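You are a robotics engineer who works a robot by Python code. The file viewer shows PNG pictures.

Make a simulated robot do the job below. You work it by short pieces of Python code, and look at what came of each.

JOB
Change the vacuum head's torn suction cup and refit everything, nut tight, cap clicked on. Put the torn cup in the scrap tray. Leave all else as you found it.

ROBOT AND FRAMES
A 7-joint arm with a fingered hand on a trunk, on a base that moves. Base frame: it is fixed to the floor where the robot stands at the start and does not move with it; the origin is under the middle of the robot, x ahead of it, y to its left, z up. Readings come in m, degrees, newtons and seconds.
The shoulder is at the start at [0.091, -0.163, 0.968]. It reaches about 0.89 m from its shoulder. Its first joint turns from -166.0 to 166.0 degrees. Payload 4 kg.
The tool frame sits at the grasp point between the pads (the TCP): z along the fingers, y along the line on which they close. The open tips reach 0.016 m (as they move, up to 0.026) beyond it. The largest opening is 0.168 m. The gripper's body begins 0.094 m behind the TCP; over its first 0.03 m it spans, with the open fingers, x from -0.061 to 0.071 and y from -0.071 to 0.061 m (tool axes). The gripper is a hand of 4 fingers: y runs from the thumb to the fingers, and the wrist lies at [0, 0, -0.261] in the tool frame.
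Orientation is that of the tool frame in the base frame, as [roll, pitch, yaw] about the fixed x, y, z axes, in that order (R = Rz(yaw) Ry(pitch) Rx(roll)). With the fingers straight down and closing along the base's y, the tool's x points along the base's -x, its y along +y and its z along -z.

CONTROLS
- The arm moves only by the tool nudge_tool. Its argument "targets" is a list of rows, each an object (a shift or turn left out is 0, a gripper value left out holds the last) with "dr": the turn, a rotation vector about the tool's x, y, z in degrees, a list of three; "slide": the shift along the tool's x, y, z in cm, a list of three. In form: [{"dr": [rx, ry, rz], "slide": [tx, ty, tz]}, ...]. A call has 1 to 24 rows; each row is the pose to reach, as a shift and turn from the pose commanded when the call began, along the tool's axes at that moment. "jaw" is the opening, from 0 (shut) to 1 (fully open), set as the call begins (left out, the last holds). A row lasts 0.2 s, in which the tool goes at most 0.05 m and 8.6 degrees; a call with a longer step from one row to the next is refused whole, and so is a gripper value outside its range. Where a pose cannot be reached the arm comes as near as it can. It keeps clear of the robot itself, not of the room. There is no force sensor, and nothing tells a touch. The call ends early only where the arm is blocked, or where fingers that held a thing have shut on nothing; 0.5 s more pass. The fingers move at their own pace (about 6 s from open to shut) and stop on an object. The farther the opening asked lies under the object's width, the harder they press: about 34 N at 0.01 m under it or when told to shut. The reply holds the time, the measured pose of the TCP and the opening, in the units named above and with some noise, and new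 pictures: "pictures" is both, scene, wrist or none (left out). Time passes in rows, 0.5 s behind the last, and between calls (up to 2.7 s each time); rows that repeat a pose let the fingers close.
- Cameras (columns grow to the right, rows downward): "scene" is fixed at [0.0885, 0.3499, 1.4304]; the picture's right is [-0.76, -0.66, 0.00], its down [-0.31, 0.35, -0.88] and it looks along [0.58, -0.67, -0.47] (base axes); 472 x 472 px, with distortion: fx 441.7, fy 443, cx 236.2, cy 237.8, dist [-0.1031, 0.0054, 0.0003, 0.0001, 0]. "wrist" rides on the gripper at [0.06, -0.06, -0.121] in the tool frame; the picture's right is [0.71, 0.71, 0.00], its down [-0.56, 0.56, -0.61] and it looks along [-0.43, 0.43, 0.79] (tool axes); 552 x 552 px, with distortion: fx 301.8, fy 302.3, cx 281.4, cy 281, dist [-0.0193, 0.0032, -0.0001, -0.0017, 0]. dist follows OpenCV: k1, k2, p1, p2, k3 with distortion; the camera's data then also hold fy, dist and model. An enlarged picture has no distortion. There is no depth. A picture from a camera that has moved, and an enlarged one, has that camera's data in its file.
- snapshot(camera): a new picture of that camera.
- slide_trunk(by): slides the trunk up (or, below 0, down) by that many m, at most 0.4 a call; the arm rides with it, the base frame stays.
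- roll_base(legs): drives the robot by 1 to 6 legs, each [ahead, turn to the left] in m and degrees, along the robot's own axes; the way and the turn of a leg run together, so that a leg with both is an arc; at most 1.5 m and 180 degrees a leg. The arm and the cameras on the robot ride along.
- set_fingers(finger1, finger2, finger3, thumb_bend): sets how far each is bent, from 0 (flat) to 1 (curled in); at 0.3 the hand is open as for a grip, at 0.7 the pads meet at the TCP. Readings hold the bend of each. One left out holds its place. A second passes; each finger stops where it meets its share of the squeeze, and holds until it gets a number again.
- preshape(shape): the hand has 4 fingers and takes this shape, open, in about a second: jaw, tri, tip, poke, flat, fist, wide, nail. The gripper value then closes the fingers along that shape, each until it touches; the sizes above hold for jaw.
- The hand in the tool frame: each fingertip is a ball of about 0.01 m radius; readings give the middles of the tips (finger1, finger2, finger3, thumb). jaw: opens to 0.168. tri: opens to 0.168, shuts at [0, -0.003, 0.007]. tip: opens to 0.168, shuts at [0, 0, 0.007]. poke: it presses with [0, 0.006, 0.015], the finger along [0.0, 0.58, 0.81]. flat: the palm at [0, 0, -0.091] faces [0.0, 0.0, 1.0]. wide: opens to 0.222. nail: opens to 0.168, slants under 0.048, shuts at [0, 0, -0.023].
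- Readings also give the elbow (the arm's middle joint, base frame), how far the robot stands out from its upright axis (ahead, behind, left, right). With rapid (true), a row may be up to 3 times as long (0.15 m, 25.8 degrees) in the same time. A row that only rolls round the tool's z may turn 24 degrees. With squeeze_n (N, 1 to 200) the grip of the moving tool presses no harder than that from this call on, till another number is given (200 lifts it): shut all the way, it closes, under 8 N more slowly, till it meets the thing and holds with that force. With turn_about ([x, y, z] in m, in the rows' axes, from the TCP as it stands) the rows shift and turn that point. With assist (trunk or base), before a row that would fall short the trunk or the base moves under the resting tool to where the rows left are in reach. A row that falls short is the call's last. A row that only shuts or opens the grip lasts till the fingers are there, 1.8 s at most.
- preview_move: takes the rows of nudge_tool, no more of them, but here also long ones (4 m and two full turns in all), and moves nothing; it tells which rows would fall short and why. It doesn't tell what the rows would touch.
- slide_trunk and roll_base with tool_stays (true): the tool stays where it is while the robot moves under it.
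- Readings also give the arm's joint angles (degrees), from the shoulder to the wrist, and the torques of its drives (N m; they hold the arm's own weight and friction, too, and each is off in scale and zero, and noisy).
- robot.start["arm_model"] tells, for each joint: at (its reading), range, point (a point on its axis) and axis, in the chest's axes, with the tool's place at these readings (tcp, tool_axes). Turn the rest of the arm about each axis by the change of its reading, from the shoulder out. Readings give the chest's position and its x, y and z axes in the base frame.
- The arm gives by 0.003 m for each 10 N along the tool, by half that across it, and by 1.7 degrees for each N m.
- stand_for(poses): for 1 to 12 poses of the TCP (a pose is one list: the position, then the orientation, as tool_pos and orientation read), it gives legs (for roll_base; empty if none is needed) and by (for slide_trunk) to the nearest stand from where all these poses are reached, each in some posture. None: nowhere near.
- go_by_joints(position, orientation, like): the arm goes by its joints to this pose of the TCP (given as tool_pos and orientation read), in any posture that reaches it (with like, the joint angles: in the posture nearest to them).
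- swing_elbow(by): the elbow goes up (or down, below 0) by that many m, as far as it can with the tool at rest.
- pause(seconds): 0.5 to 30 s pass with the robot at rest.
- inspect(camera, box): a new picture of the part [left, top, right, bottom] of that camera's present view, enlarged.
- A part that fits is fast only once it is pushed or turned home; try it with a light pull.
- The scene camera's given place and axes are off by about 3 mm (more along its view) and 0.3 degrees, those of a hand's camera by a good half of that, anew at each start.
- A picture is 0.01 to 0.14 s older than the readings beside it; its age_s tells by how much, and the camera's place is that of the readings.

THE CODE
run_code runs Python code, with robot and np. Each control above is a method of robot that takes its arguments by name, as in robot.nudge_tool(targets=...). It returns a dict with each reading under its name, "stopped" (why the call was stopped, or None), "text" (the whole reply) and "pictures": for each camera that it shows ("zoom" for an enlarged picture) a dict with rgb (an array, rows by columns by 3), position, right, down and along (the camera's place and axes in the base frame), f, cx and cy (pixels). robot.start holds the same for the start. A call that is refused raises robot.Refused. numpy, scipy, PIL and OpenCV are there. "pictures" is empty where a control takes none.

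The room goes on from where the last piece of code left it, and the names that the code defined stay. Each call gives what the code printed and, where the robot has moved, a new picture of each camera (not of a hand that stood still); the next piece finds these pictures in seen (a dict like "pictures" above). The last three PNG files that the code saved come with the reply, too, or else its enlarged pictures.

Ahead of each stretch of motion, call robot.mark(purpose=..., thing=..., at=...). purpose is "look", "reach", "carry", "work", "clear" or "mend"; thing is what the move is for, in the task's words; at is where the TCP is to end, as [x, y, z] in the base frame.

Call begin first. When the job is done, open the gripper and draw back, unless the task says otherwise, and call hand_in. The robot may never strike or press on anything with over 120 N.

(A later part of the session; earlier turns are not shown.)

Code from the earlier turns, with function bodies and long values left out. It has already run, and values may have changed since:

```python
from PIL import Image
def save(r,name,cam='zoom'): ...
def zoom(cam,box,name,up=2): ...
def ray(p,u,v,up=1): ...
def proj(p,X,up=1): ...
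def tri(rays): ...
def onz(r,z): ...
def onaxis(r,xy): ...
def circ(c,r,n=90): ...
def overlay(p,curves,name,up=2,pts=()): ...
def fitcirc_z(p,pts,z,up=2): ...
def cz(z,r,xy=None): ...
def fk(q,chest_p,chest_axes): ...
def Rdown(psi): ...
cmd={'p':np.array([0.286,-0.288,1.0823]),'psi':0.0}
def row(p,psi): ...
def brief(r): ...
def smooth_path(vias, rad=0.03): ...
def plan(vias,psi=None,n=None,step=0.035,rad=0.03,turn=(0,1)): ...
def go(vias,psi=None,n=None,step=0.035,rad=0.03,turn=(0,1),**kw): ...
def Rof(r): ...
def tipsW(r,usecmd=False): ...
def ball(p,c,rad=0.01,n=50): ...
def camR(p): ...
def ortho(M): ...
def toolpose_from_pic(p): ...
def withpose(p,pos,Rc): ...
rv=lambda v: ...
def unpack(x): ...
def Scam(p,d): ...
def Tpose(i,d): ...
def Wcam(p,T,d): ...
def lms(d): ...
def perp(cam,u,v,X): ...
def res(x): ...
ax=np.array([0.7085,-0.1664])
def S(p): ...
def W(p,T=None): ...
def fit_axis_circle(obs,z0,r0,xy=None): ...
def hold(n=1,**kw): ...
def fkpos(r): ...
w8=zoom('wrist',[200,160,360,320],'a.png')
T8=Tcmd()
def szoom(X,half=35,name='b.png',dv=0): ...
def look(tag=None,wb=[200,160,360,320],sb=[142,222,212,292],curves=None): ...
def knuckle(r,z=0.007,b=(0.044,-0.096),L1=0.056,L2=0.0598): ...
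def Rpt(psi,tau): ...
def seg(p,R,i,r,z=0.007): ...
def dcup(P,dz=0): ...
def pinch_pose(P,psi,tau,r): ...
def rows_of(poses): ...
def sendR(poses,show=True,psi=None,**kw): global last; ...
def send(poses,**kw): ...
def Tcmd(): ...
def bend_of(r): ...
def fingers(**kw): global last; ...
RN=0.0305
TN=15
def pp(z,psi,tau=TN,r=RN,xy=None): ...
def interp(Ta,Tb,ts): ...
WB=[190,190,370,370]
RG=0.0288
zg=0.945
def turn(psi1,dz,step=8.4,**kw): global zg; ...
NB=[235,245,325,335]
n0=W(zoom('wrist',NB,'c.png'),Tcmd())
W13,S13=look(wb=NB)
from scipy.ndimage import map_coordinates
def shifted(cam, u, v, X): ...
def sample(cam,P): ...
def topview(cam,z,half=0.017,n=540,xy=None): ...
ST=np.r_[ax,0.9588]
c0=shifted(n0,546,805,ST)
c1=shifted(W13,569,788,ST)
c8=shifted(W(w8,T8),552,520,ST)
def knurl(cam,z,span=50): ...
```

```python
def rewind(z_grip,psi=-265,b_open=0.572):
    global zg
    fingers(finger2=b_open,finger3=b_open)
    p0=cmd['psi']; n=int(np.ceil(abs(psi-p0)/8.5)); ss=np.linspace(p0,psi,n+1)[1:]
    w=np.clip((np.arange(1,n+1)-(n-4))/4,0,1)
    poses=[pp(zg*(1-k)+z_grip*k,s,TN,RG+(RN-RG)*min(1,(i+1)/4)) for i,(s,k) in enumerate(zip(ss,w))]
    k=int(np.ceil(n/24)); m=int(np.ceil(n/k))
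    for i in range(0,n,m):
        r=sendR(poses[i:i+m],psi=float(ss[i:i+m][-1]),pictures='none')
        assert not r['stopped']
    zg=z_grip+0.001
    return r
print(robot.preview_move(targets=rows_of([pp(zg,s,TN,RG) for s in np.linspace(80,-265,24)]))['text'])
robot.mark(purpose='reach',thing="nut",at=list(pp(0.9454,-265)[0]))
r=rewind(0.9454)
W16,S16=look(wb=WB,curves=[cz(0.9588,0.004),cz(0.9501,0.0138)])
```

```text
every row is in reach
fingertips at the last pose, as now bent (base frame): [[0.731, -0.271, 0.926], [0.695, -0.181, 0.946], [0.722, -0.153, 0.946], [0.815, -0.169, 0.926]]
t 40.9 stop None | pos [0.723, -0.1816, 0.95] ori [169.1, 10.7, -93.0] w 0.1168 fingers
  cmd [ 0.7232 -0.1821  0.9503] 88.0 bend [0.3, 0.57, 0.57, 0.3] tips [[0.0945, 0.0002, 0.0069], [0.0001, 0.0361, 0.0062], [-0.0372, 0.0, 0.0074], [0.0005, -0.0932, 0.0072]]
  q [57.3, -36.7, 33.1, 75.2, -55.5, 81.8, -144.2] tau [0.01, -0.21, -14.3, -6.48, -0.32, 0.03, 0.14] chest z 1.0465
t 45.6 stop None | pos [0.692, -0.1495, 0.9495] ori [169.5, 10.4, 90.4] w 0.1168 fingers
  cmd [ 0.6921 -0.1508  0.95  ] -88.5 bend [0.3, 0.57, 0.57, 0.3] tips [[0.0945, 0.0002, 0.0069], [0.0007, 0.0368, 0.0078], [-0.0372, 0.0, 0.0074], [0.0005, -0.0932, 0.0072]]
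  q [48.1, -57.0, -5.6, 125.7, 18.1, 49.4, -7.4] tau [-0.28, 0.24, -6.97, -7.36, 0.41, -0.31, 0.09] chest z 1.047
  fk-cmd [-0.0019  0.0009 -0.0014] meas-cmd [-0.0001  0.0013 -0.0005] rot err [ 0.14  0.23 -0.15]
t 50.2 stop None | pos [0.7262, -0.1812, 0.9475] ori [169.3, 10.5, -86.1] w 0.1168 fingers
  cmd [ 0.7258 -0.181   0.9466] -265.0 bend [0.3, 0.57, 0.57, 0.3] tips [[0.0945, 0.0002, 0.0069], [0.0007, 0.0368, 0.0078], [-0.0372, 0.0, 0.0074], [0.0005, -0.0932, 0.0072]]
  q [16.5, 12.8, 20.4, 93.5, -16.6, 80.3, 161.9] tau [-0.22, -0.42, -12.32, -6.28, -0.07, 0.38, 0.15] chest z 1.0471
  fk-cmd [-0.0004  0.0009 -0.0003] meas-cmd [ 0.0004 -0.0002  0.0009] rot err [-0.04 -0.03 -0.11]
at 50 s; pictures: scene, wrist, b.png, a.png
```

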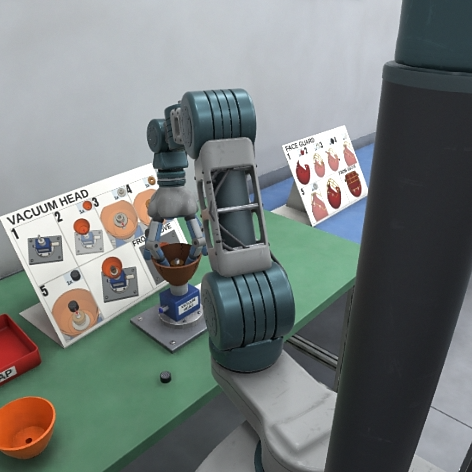

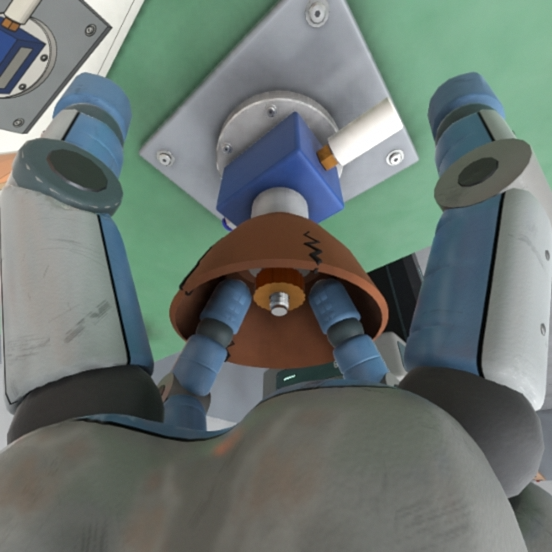

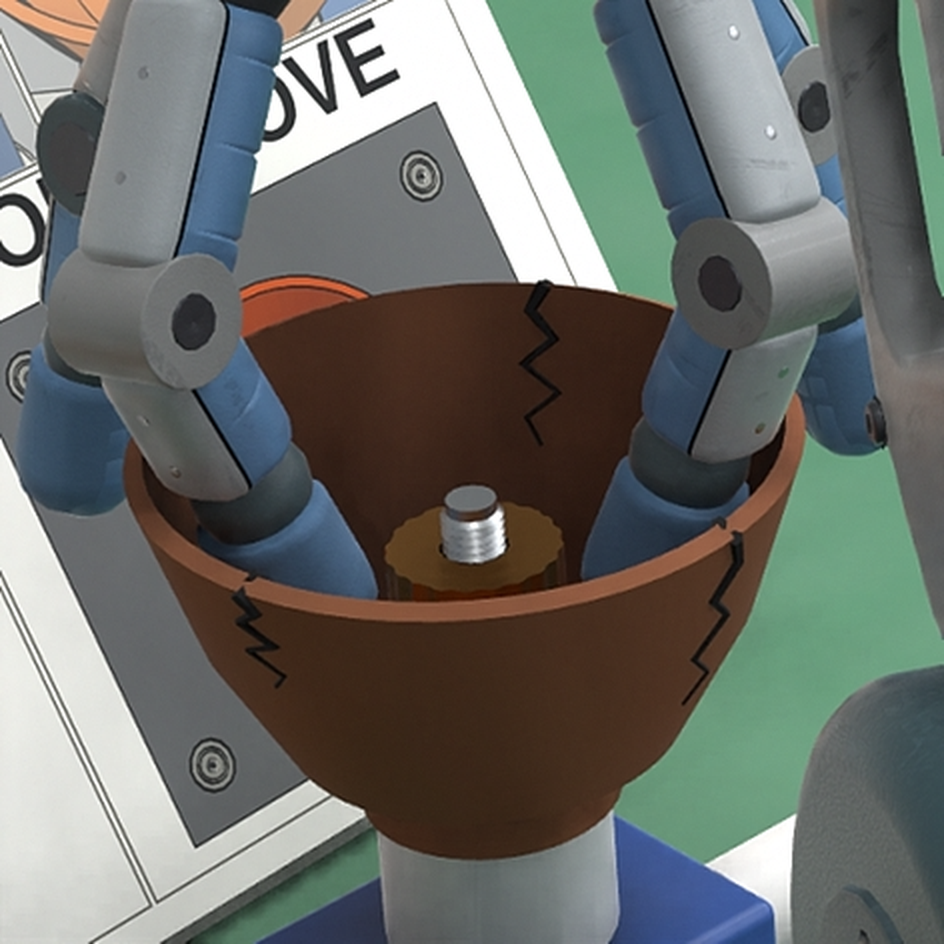

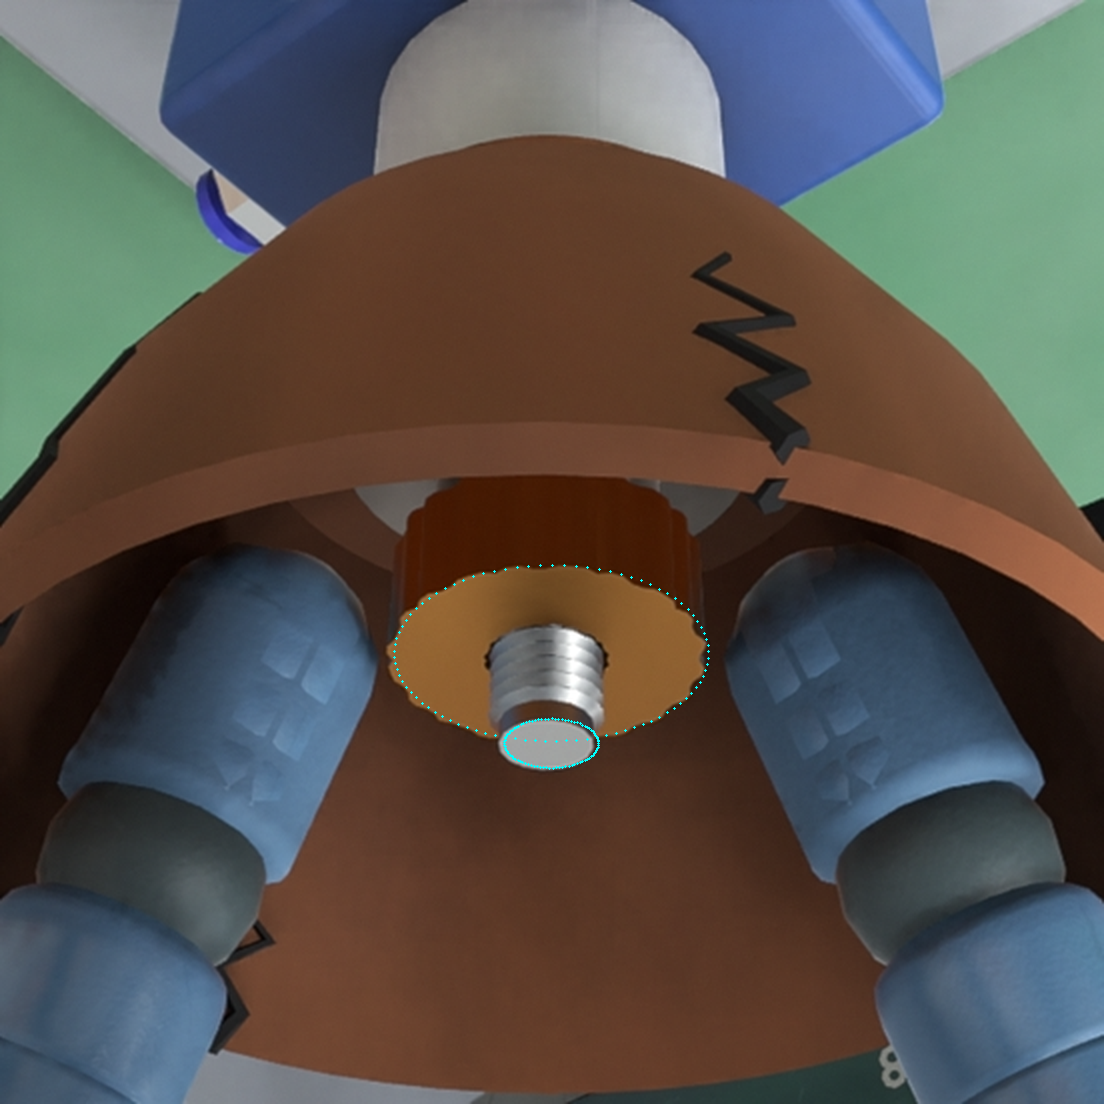

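```python
robot.mark(purpose='work',thing="nut",at=list(pp(zg+0.0025,-90,TN,RG)[0]))
r=fingers(finger2=0.635,finger3=0.635)
r=turn(-90,0.0027)
W17,S17=look(wb=NB)
```

```text
t 51.3 stop None | pos [0.7249, -0.1791, 0.9468] ori [169.1, 10.5, -85.9] w 0.1168 fingers
  cmd [ 0.7258 -0.181   0.9466] -265.0 bend [0.3, 0.61, 0.61, 0.3] tips [[0.0945, 0.0002, 0.0069], [0.0003, 0.0279, 0.0073], [-0.0269, 0.0004, 0.0079], [0.0005, -0.0932, 0.0072]]
  q [16.5, 12.8, 20.5, 93.5, -16.7, 80.5, 161.9] tau [0.94, 0.54, -11.53, -7.33, 0.15, -0.77, 0.08] chest z 1.0472
t 56.0 stop None | pos [0.6941, -0.1515, 0.9476] ori [169.2, 10.7, 89.1] w 0.1168 fingers
  cmd [ 0.6933 -0.1512  0.9506] -90.0 bend [0.3, 0.61, 0.61, 0.3] tips [[0.0945, 0.0002, 0.0069], [0.0003, 0.0279, 0.0073], [-0.028, -0.0001, 0.0082], [0.0005, -0.0932, 0.0072]]
  q [48.6, -58.1, -4.7, 125.2, 19.0, 49.1, -6.1] tau [-0.45, -0.55, -8.73, -8.26, 0.15, -0.04, 0.06] chest z 1.049
  fk-cmd [ 0.001  -0.0001 -0.0016] meas-cmd [ 0.0008 -0.0003 -0.003 ] rot err [-0.16 -0.07  0.11]
at 56 s; pictures: scene, wrist, a.png, b.png
```

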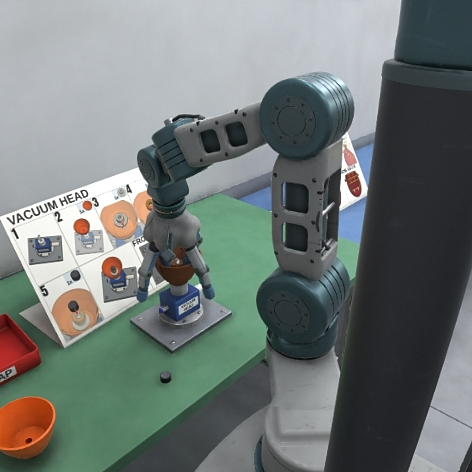

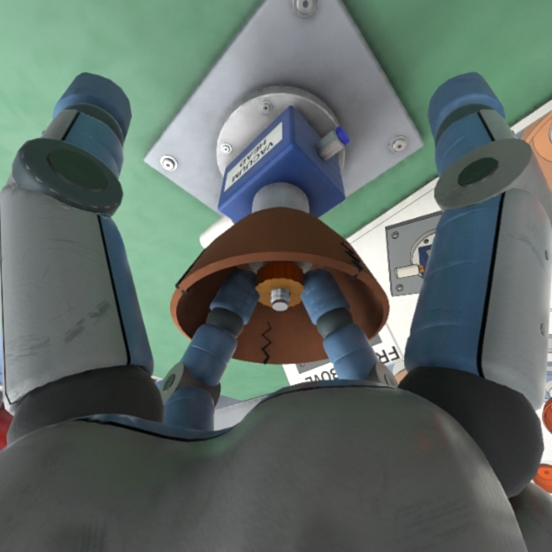

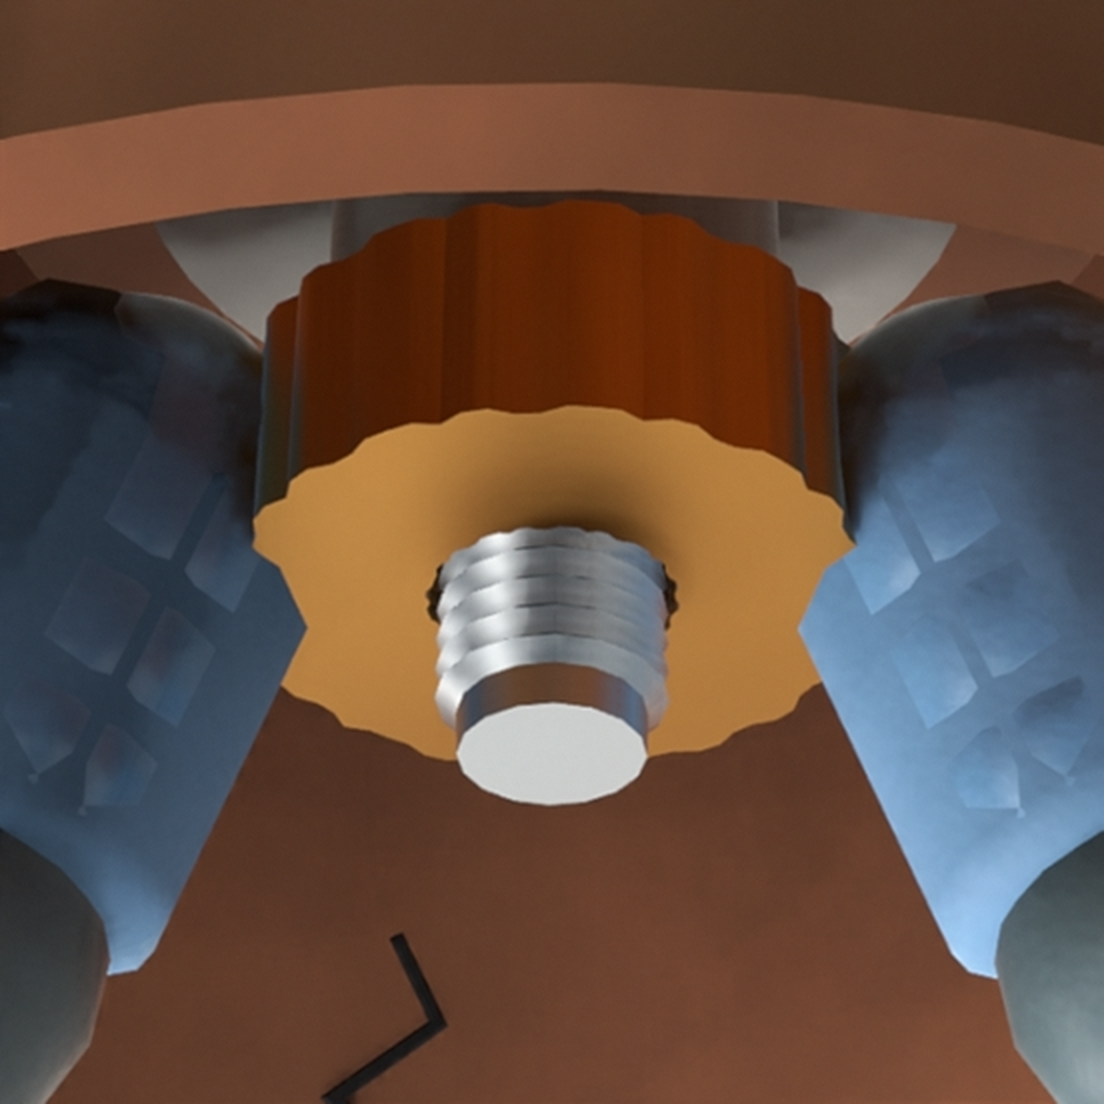

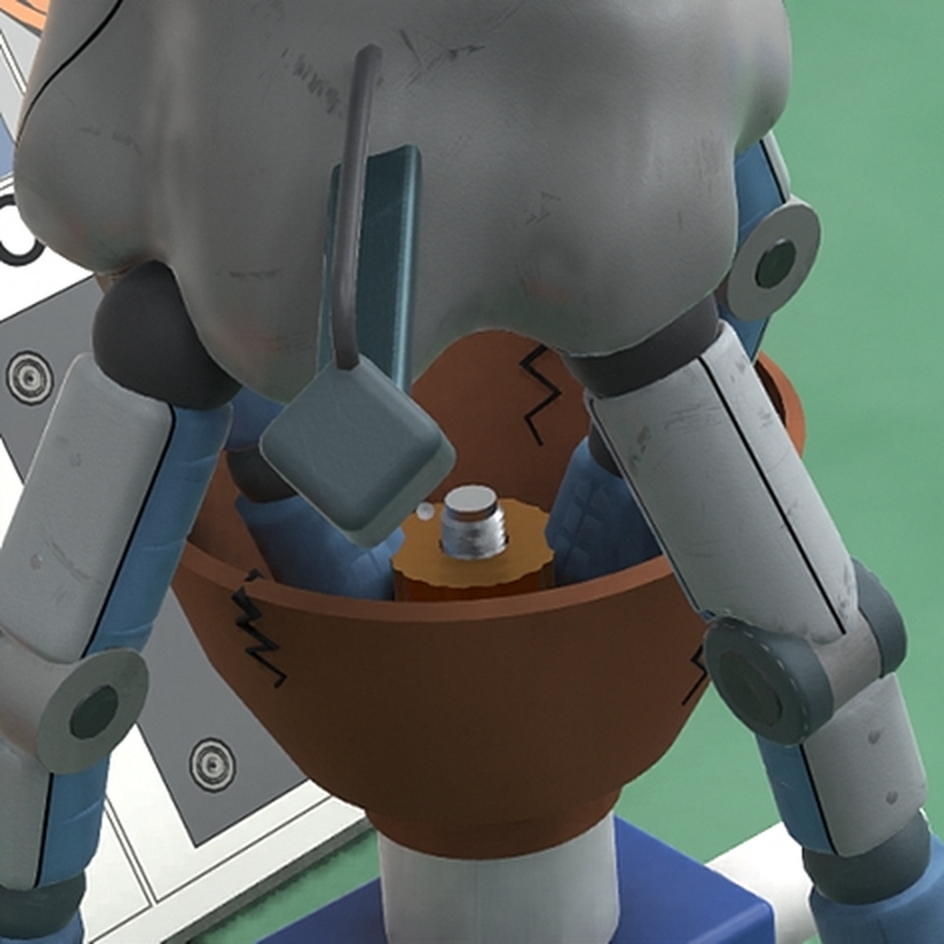

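```python
robot.mark(purpose='work',thing="nut",at=list(pp(zg+0.0007,90,TN,RG)[0]))
r=turn(90,0.0007,step=8.5)
W18,S18=look(wb=NB)
```

```text
t 61.1 stop None | pos [0.7238, -0.1814, 0.9501] ori [169.2, 10.6, -90.5] w 0.1168 fingers
  cmd [ 0.7237 -0.1816  0.9513] 90.0 bend [0.3, 0.6, 0.61, 0.3] tips [[0.0945, 0.0002, 0.0069], [-0.0003, 0.0292, 0.0084], [-0.0273, -0.0009, 0.0079], [0.0005, -0.0932, 0.0072]]
  q [58.2, -38.4, 34.5, 73.3, -56.7, 82.6, -144.6] tau [1.44, 1.01, -17.83, -9.32, 0.14, -0.48, 0.1] chest z 1.0495
  fk-cmd [ 0.0013  0.0015 -0.0009] meas-cmd [ 0.0001  0.0002 -0.0012] rot err [0.06 0.07 0.51]
at 61 s; pictures: scene, wrist, a.png, b.png
```

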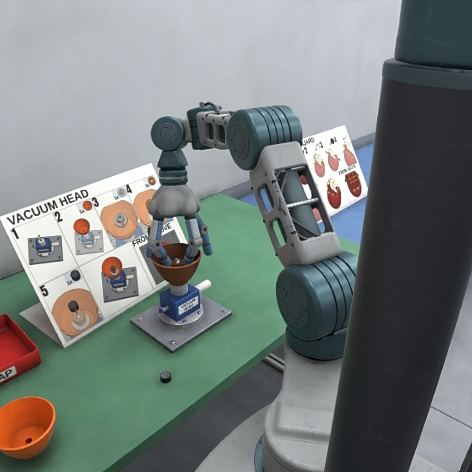

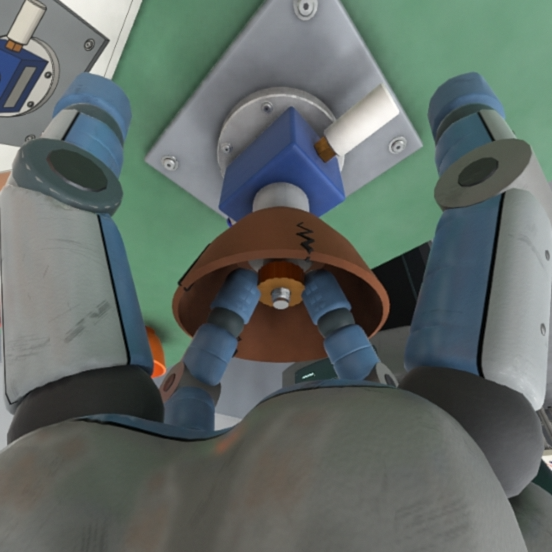

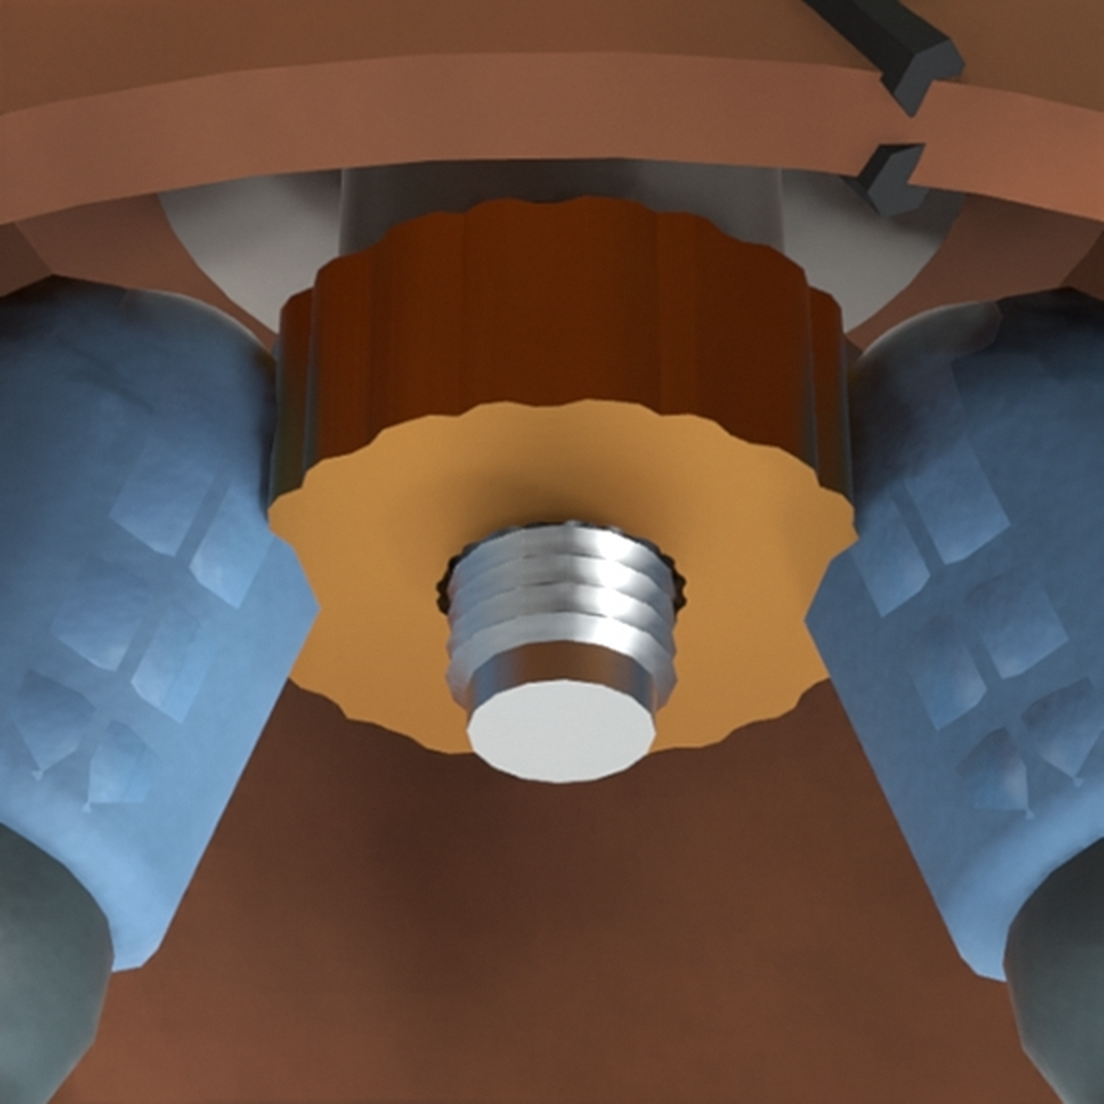

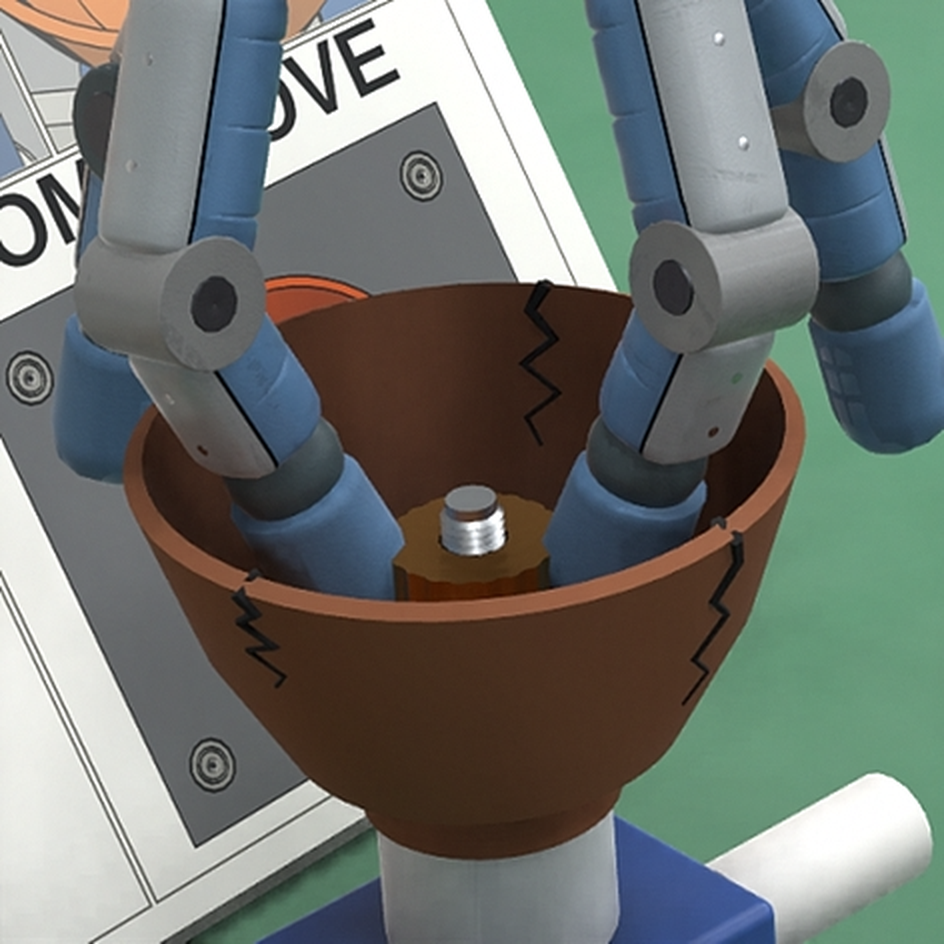

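```python
robot.mark(purpose='reach',thing="nut",at=list(pp(0.9469,-265)[0]))
r=rewind(0.9469)
robot.mark(purpose='work',thing="nut",at=list(pp(zg+0.0027,-90,TN,RG)[0]))
r=fingers(finger2=0.635,finger3=0.635)
r=turn(-90,0.0027)
W19,S19=look(wb=NB)
```

```text
t 61.9 stop None | pos [0.7246, -0.1815, 0.9519] ori [169.2, 10.6, -91.0] w 0.1168 fingers
  cmd [ 0.7237 -0.1816  0.9513] 90.0 bend [0.3, 0.57, 0.56, 0.3] tips [[0.0945, 0.0002, 0.0069], [0.0005, 0.0369, 0.0079], [-0.0387, 0.0001, 0.0066], [0.0005, -0.0932, 0.0072]]
  q [57.6, -37.3, 34.0, 73.8, -57.0, 82.6, -144.3] tau [-0.58, 0.2, -14.75, -6.24, -0.39, 0.03, 0.15] chest z 1.0495
t 66.5 stop None | pos [0.6928, -0.151, 0.9499] ori [169.1, 10.4, 91.4] w 0.1168 fingers
  cmd [ 0.6918 -0.1511  0.951 ] -87.5 bend [0.3, 0.57, 0.57, 0.3] tips [[0.0945, 0.0002, 0.0069], [-0.0001, 0.0364, 0.0061], [-0.0375, 0.0001, 0.0069], [0.0005, -0.0932, 0.0072]]
  q [51.1, -60.6, -4.7, 124.6, 17.9, 49.3, -7.5] tau [-0.49, 0.35, -7.32, -6.99, 0.41, -0.33, 0.09] chest z 1.0474
  fk-cmd [-0.0005  0.0013 -0.0011] meas-cmd [ 0.001   0.0001 -0.0011] rot err [ 0.15 -0.16 -0.08]
t 71.2 stop None | pos [0.725, -0.1803, 0.9483] ori [169.4, 10.3, -86.0] w 0.1168 fingers
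  cmd [ 0.7258 -0.181   0.9481] -265.0 bend [0.3, 0.57, 0.57, 0.3] tips [[0.0945, 0.0002, 0.0069], [-0.0001, 0.0364, 0.0061], [-0.0375, 0.0001, 0.0069], [0.0005, -0.0932, 0.0072]]
  q [18.8, 9.7, 20.2, 93.6, -17.5, 80.3, 163.4] tau [0.02, -0.63, -11.77, -6.74, -0.12, 0.23, 0.16] chest z 1.0472
  fk-cmd [ 0.0005  0.0015 -0.0006] meas-cmd [-0.0008  0.0007  0.0002] rot err [-0.24 -0.14 -0.03]
t 72.1 stop None | pos [0.7245, -0.1791, 0.9499] ori [169.2, 10.5, -86.0] w 0.1168 fingers
  cmd [ 0.7258 -0.181   0.9481] -265.0 bend [0.3, 0.6, 0.61, 0.3] tips [[0.0945, 0.0002, 0.0069], [-0.0006, 0.0296, 0.0085], [-0.0282, 0.0003, 0.0089], [0.0005, -0.0932, 0.0072]]
  q [18.7, 9.9, 20.3, 93.4, -17.9, 80.7, 163.8] tau [0.44, 0.36, -11.15, -6.72, 0.09, -0.43, 0.09] chest z 1.0473
t 76.7 stop None | pos [0.6942, -0.1494, 0.9513] ori [169.2, 10.5, 89.2] w 0.1168 fingers
  cmd [ 0.6933 -0.1512  0.9521] -90.0 bend [0.3, 0.61, 0.6, 0.3] tips [[0.0945, 0.0002, 0.0069], [-0.0001, 0.0278, 0.0086], [-0.0282, 0.0003, 0.0089], [0.0005, -0.0932, 0.0072]]
  q [49.0, -58.6, -4.9, 124.8, 18.9, 49.6, -6.2] tau [0.04, 0.26, -7.7, -7.98, 0.65, -0.33, 0.15] chest z 1.0471
  fk-cmd [ 0.0004  0.0019 -0.0023] meas-cmd [ 0.0009  0.0018 -0.0008] rot err [ 0.04 -0.07  0.21]
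at 77 s; pictures: scene, wrist, a.png, b.png
```

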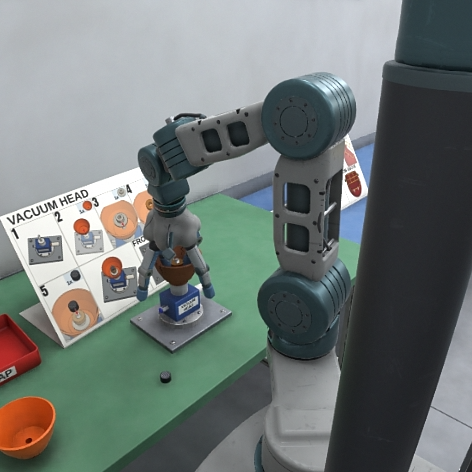

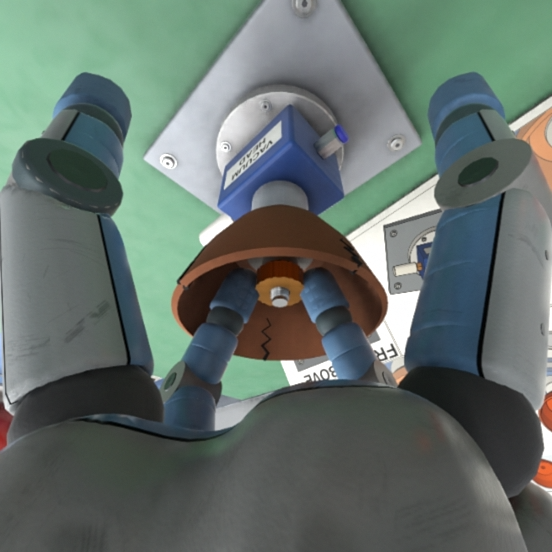

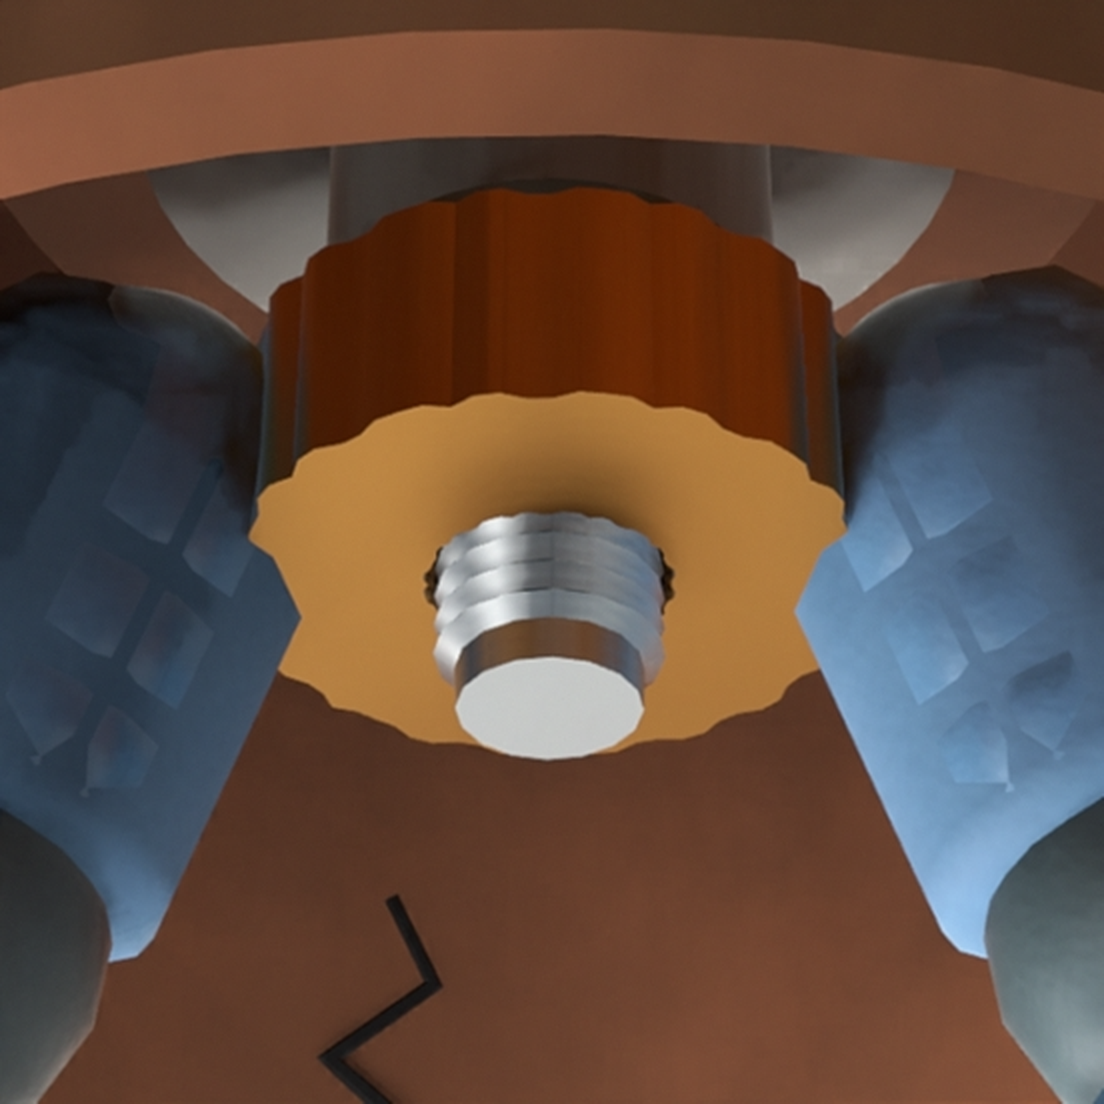

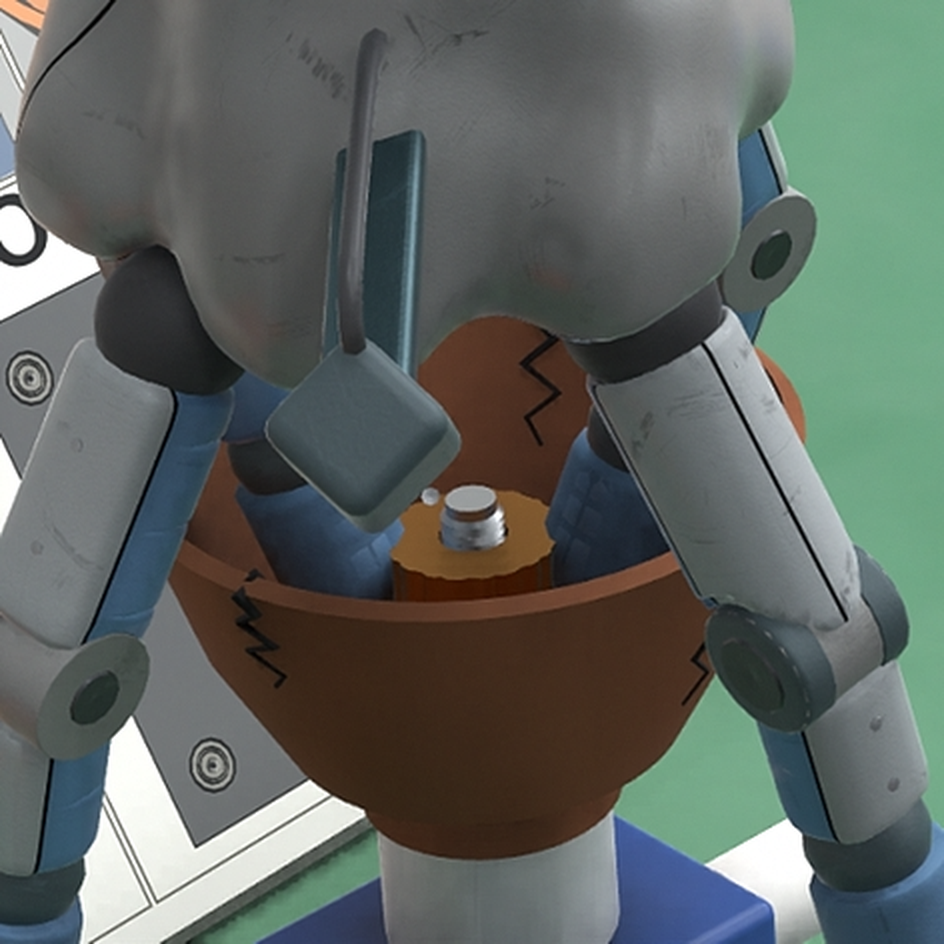

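```python
robot.mark(purpose='work',thing="nut",at=list(pp(zg+0.0012,90,TN,RG)[0]))
r=turn(90,0.0012,step=8.5)
W20,S20=look(wb=NB)
```

```text
t 81.8 stop None | pos [0.7244, -0.1806, 0.9526] ori [169.3, 10.6, -90.7] w 0.1168 fingers
  cmd [ 0.7237 -0.1816  0.9533] 90.0 bend [0.3, 0.61, 0.6, 0.3] tips [[0.0945, 0.0002, 0.0069], [-0.0001, 0.0278, 0.0086], [-0.0282, 0.0003, 0.0089], [0.0005, -0.0932, 0.0072]]
  q [56.8, -36.4, 33.3, 74.6, -56.1, 82.5, -145.6] tau [0.11, -0.04, -16.64, -8.61, -0.05, -0.38, 0.07] chest z 1.0471
  fk-cmd [ 0.0006  0.0014 -0.0022] meas-cmd [ 0.0007  0.001  -0.0007] rot err [ 0.05 -0.03  0.29]
at 82 s; pictures: scene, wrist, a.png, b.png
```

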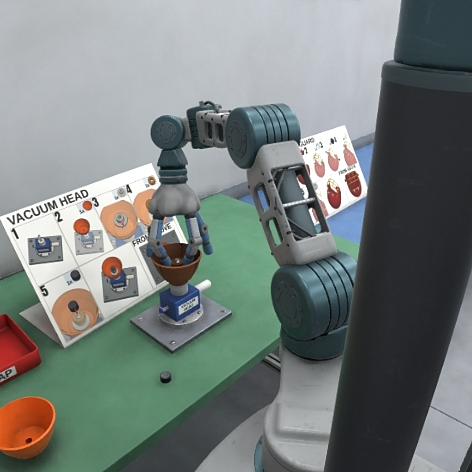

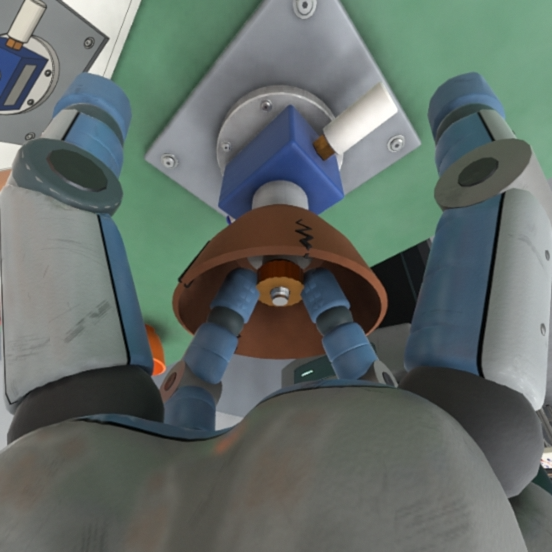

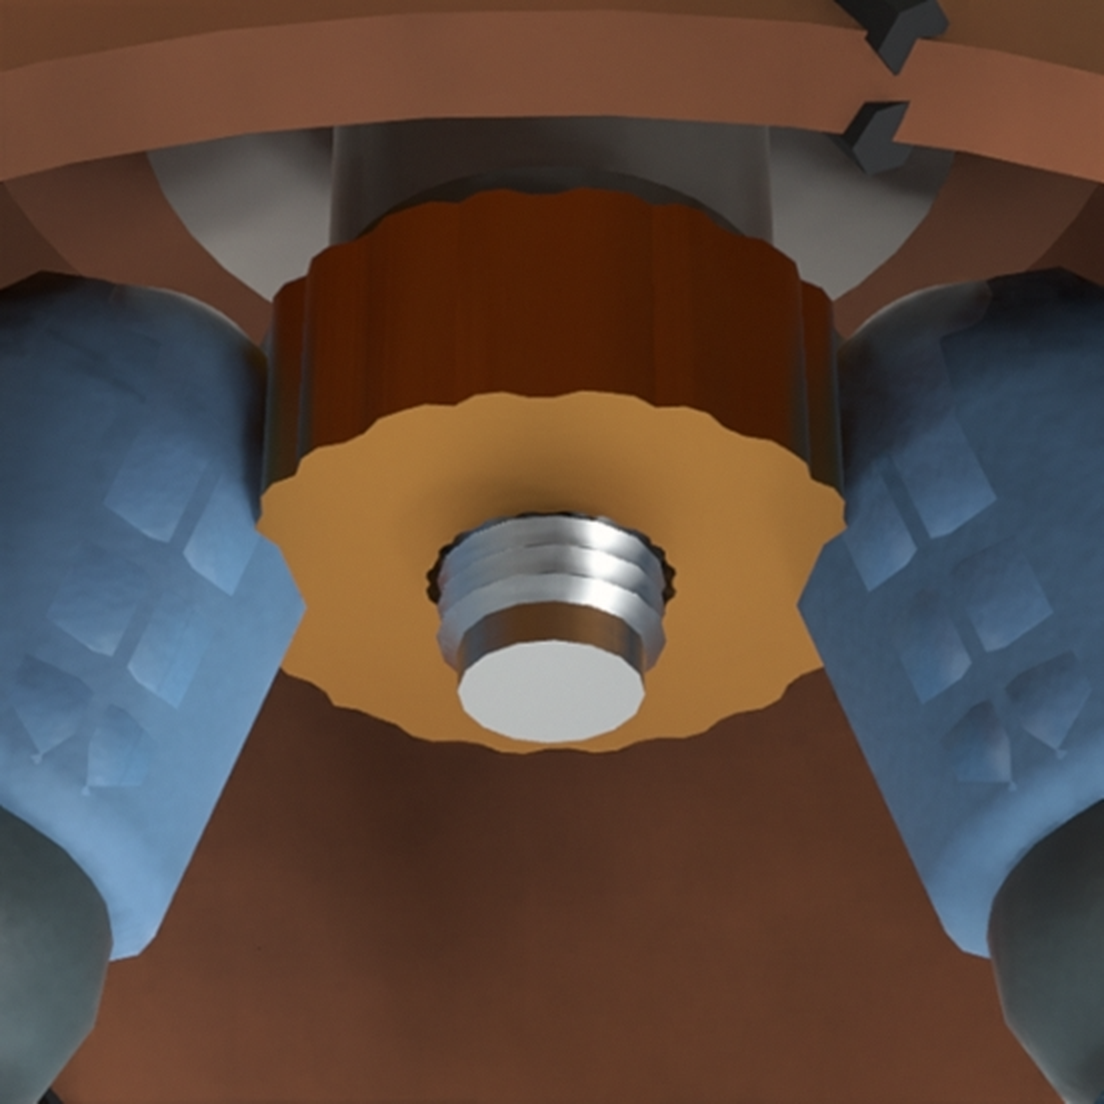

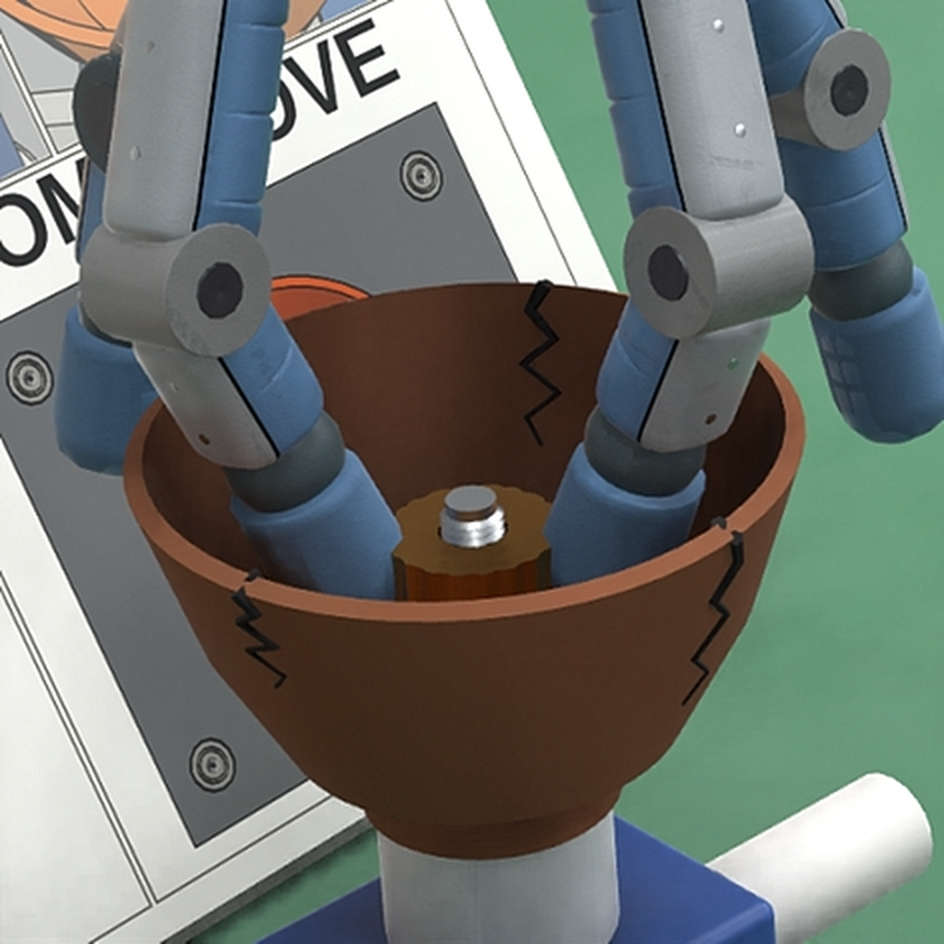

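```python
robot.mark(purpose='reach',thing="nut",at=list(pp(0.9484,-265)[0]))
r=rewind(0.9484)
robot.mark(purpose='work',thing="nut",at=list(pp(zg+0.003,-90,TN,RG)[0]))
r=fingers(finger2=0.635,finger3=0.635)
r=turn(-90,0.003)
W21,S21=look(wb=NB)
```

```text
t 82.8 stop None | pos [0.7244, -0.1812, 0.9524] ori [169.3, 10.7, -91.0] w 0.1168 fingers
  cmd [ 0.7237 -0.1816  0.9533] 90.0 bend [0.3, 0.57, 0.57, 0.3] tips [[0.0945, 0.0002, 0.0069], [-0.0002, 0.0371, 0.007], [-0.0378, 0.0005, 0.0083], [0.0005, -0.0932, 0.0072]]
  q [56.0, -35.2, 33.0, 75.0, -56.4, 82.4, -145.4] tau [-0.15, -0.01, -14.03, -6.4, -0.39, 0.05, 0.16] chest z 1.0472
t 87.5 stop None | pos [0.6928, -0.1507, 0.9526] ori [169.4, 10.3, 91.4] w 0.1168 fingers
  cmd [ 0.6918 -0.1511  0.953 ] -87.5 bend [0.3, 0.57, 0.57, 0.3] tips [[0.0945, 0.0002, 0.0069], [-0.0002, 0.0371, 0.007], [-0.0365, -0.0002, 0.0061], [0.0005, -0.0932, 0.0072]]
  q [49.6, -58.6, -5.2, 124.6, 18.0, 49.8, -8.2] tau [-0.44, 0.11, -7.05, -7.29, 0.44, -0.18, 0.11] chest z 1.0473
  fk-cmd [ 0.0012  0.0011 -0.0008] meas-cmd [ 0.001   0.0004 -0.0004] rot err [ 0.24  0.13 -0.13]
t 92.1 stop None | pos [0.7272, -0.1795, 0.9496] ori [169.4, 10.3, -86.0] w 0.1168 fingers
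  cmd [ 0.7258 -0.181   0.9496] -265.0 bend [0.3, 0.57, 0.57, 0.3] tips [[0.0945, 0.0002, 0.0069], [-0.0002, 0.0371, 0.007], [-0.0365, -0.0002, 0.0061], [0.0005, -0.0932, 0.0072]]
  q [18.2, 10.3, 20.2, 93.3, -17.1, 80.8, 163.1] tau [-0.21, -0.14, -12.36, -6.47, -0.25, 0.37, 0.07] chest z 1.0471
  fk-cmd [-0.      0.0004 -0.0007] meas-cmd [0.0014 0.0015 0.    ] rot err [-0.24 -0.14 -0.03]
t 93.0 stop None | pos [0.7249, -0.1791, 0.9508] ori [169.1, 10.5, -85.9] w 0.1168 fingers
  cmd [ 0.7258 -0.181   0.9496] -265.0 bend [0.3, 0.6, 0.61, 0.3] tips [[0.0945, 0.0002, 0.0069], [0.0003, 0.029, 0.0089], [-0.0283, -0.0005, 0.0086], [0.0005, -0.0932, 0.0072]]
  q [18.1, 10.5, 20.3, 93.0, -17.6, 81.2, 163.3] tau [0.7, 0.76, -10.89, -6.97, 0.03, -0.54, 0.08] chest z 1.0471
t 97.6 stop None | pos [0.6946, -0.1512, 0.9522] ori [169.1, 10.5, 89.2] w 0.1168 fingers
  cmd [ 0.6933 -0.1512  0.9539] -90.0 bend [0.3, 0.61, 0.6, 0.3] tips [[0.0945, 0.0002, 0.0069], [-0.0006, 0.0263, 0.0088], [-0.0289, 0.0002, 0.0094], [0.0005, -0.0932, 0.0072]]
  q [48.4, -57.8, -5.1, 124.7, 19.1, 49.9, -6.6] tau [0.6, -0.07, -8.13, -7.69, 0.71, -0.2, 0.09] chest z 1.0474
  fk-cmd [ 0.0007 -0.0002 -0.0022] meas-cmd [ 0.0013  0.     -0.0017] rot err [ 0.04 -0.17  0.22]
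at 98 s; pictures: scene, wrist, a.png, b.png
```

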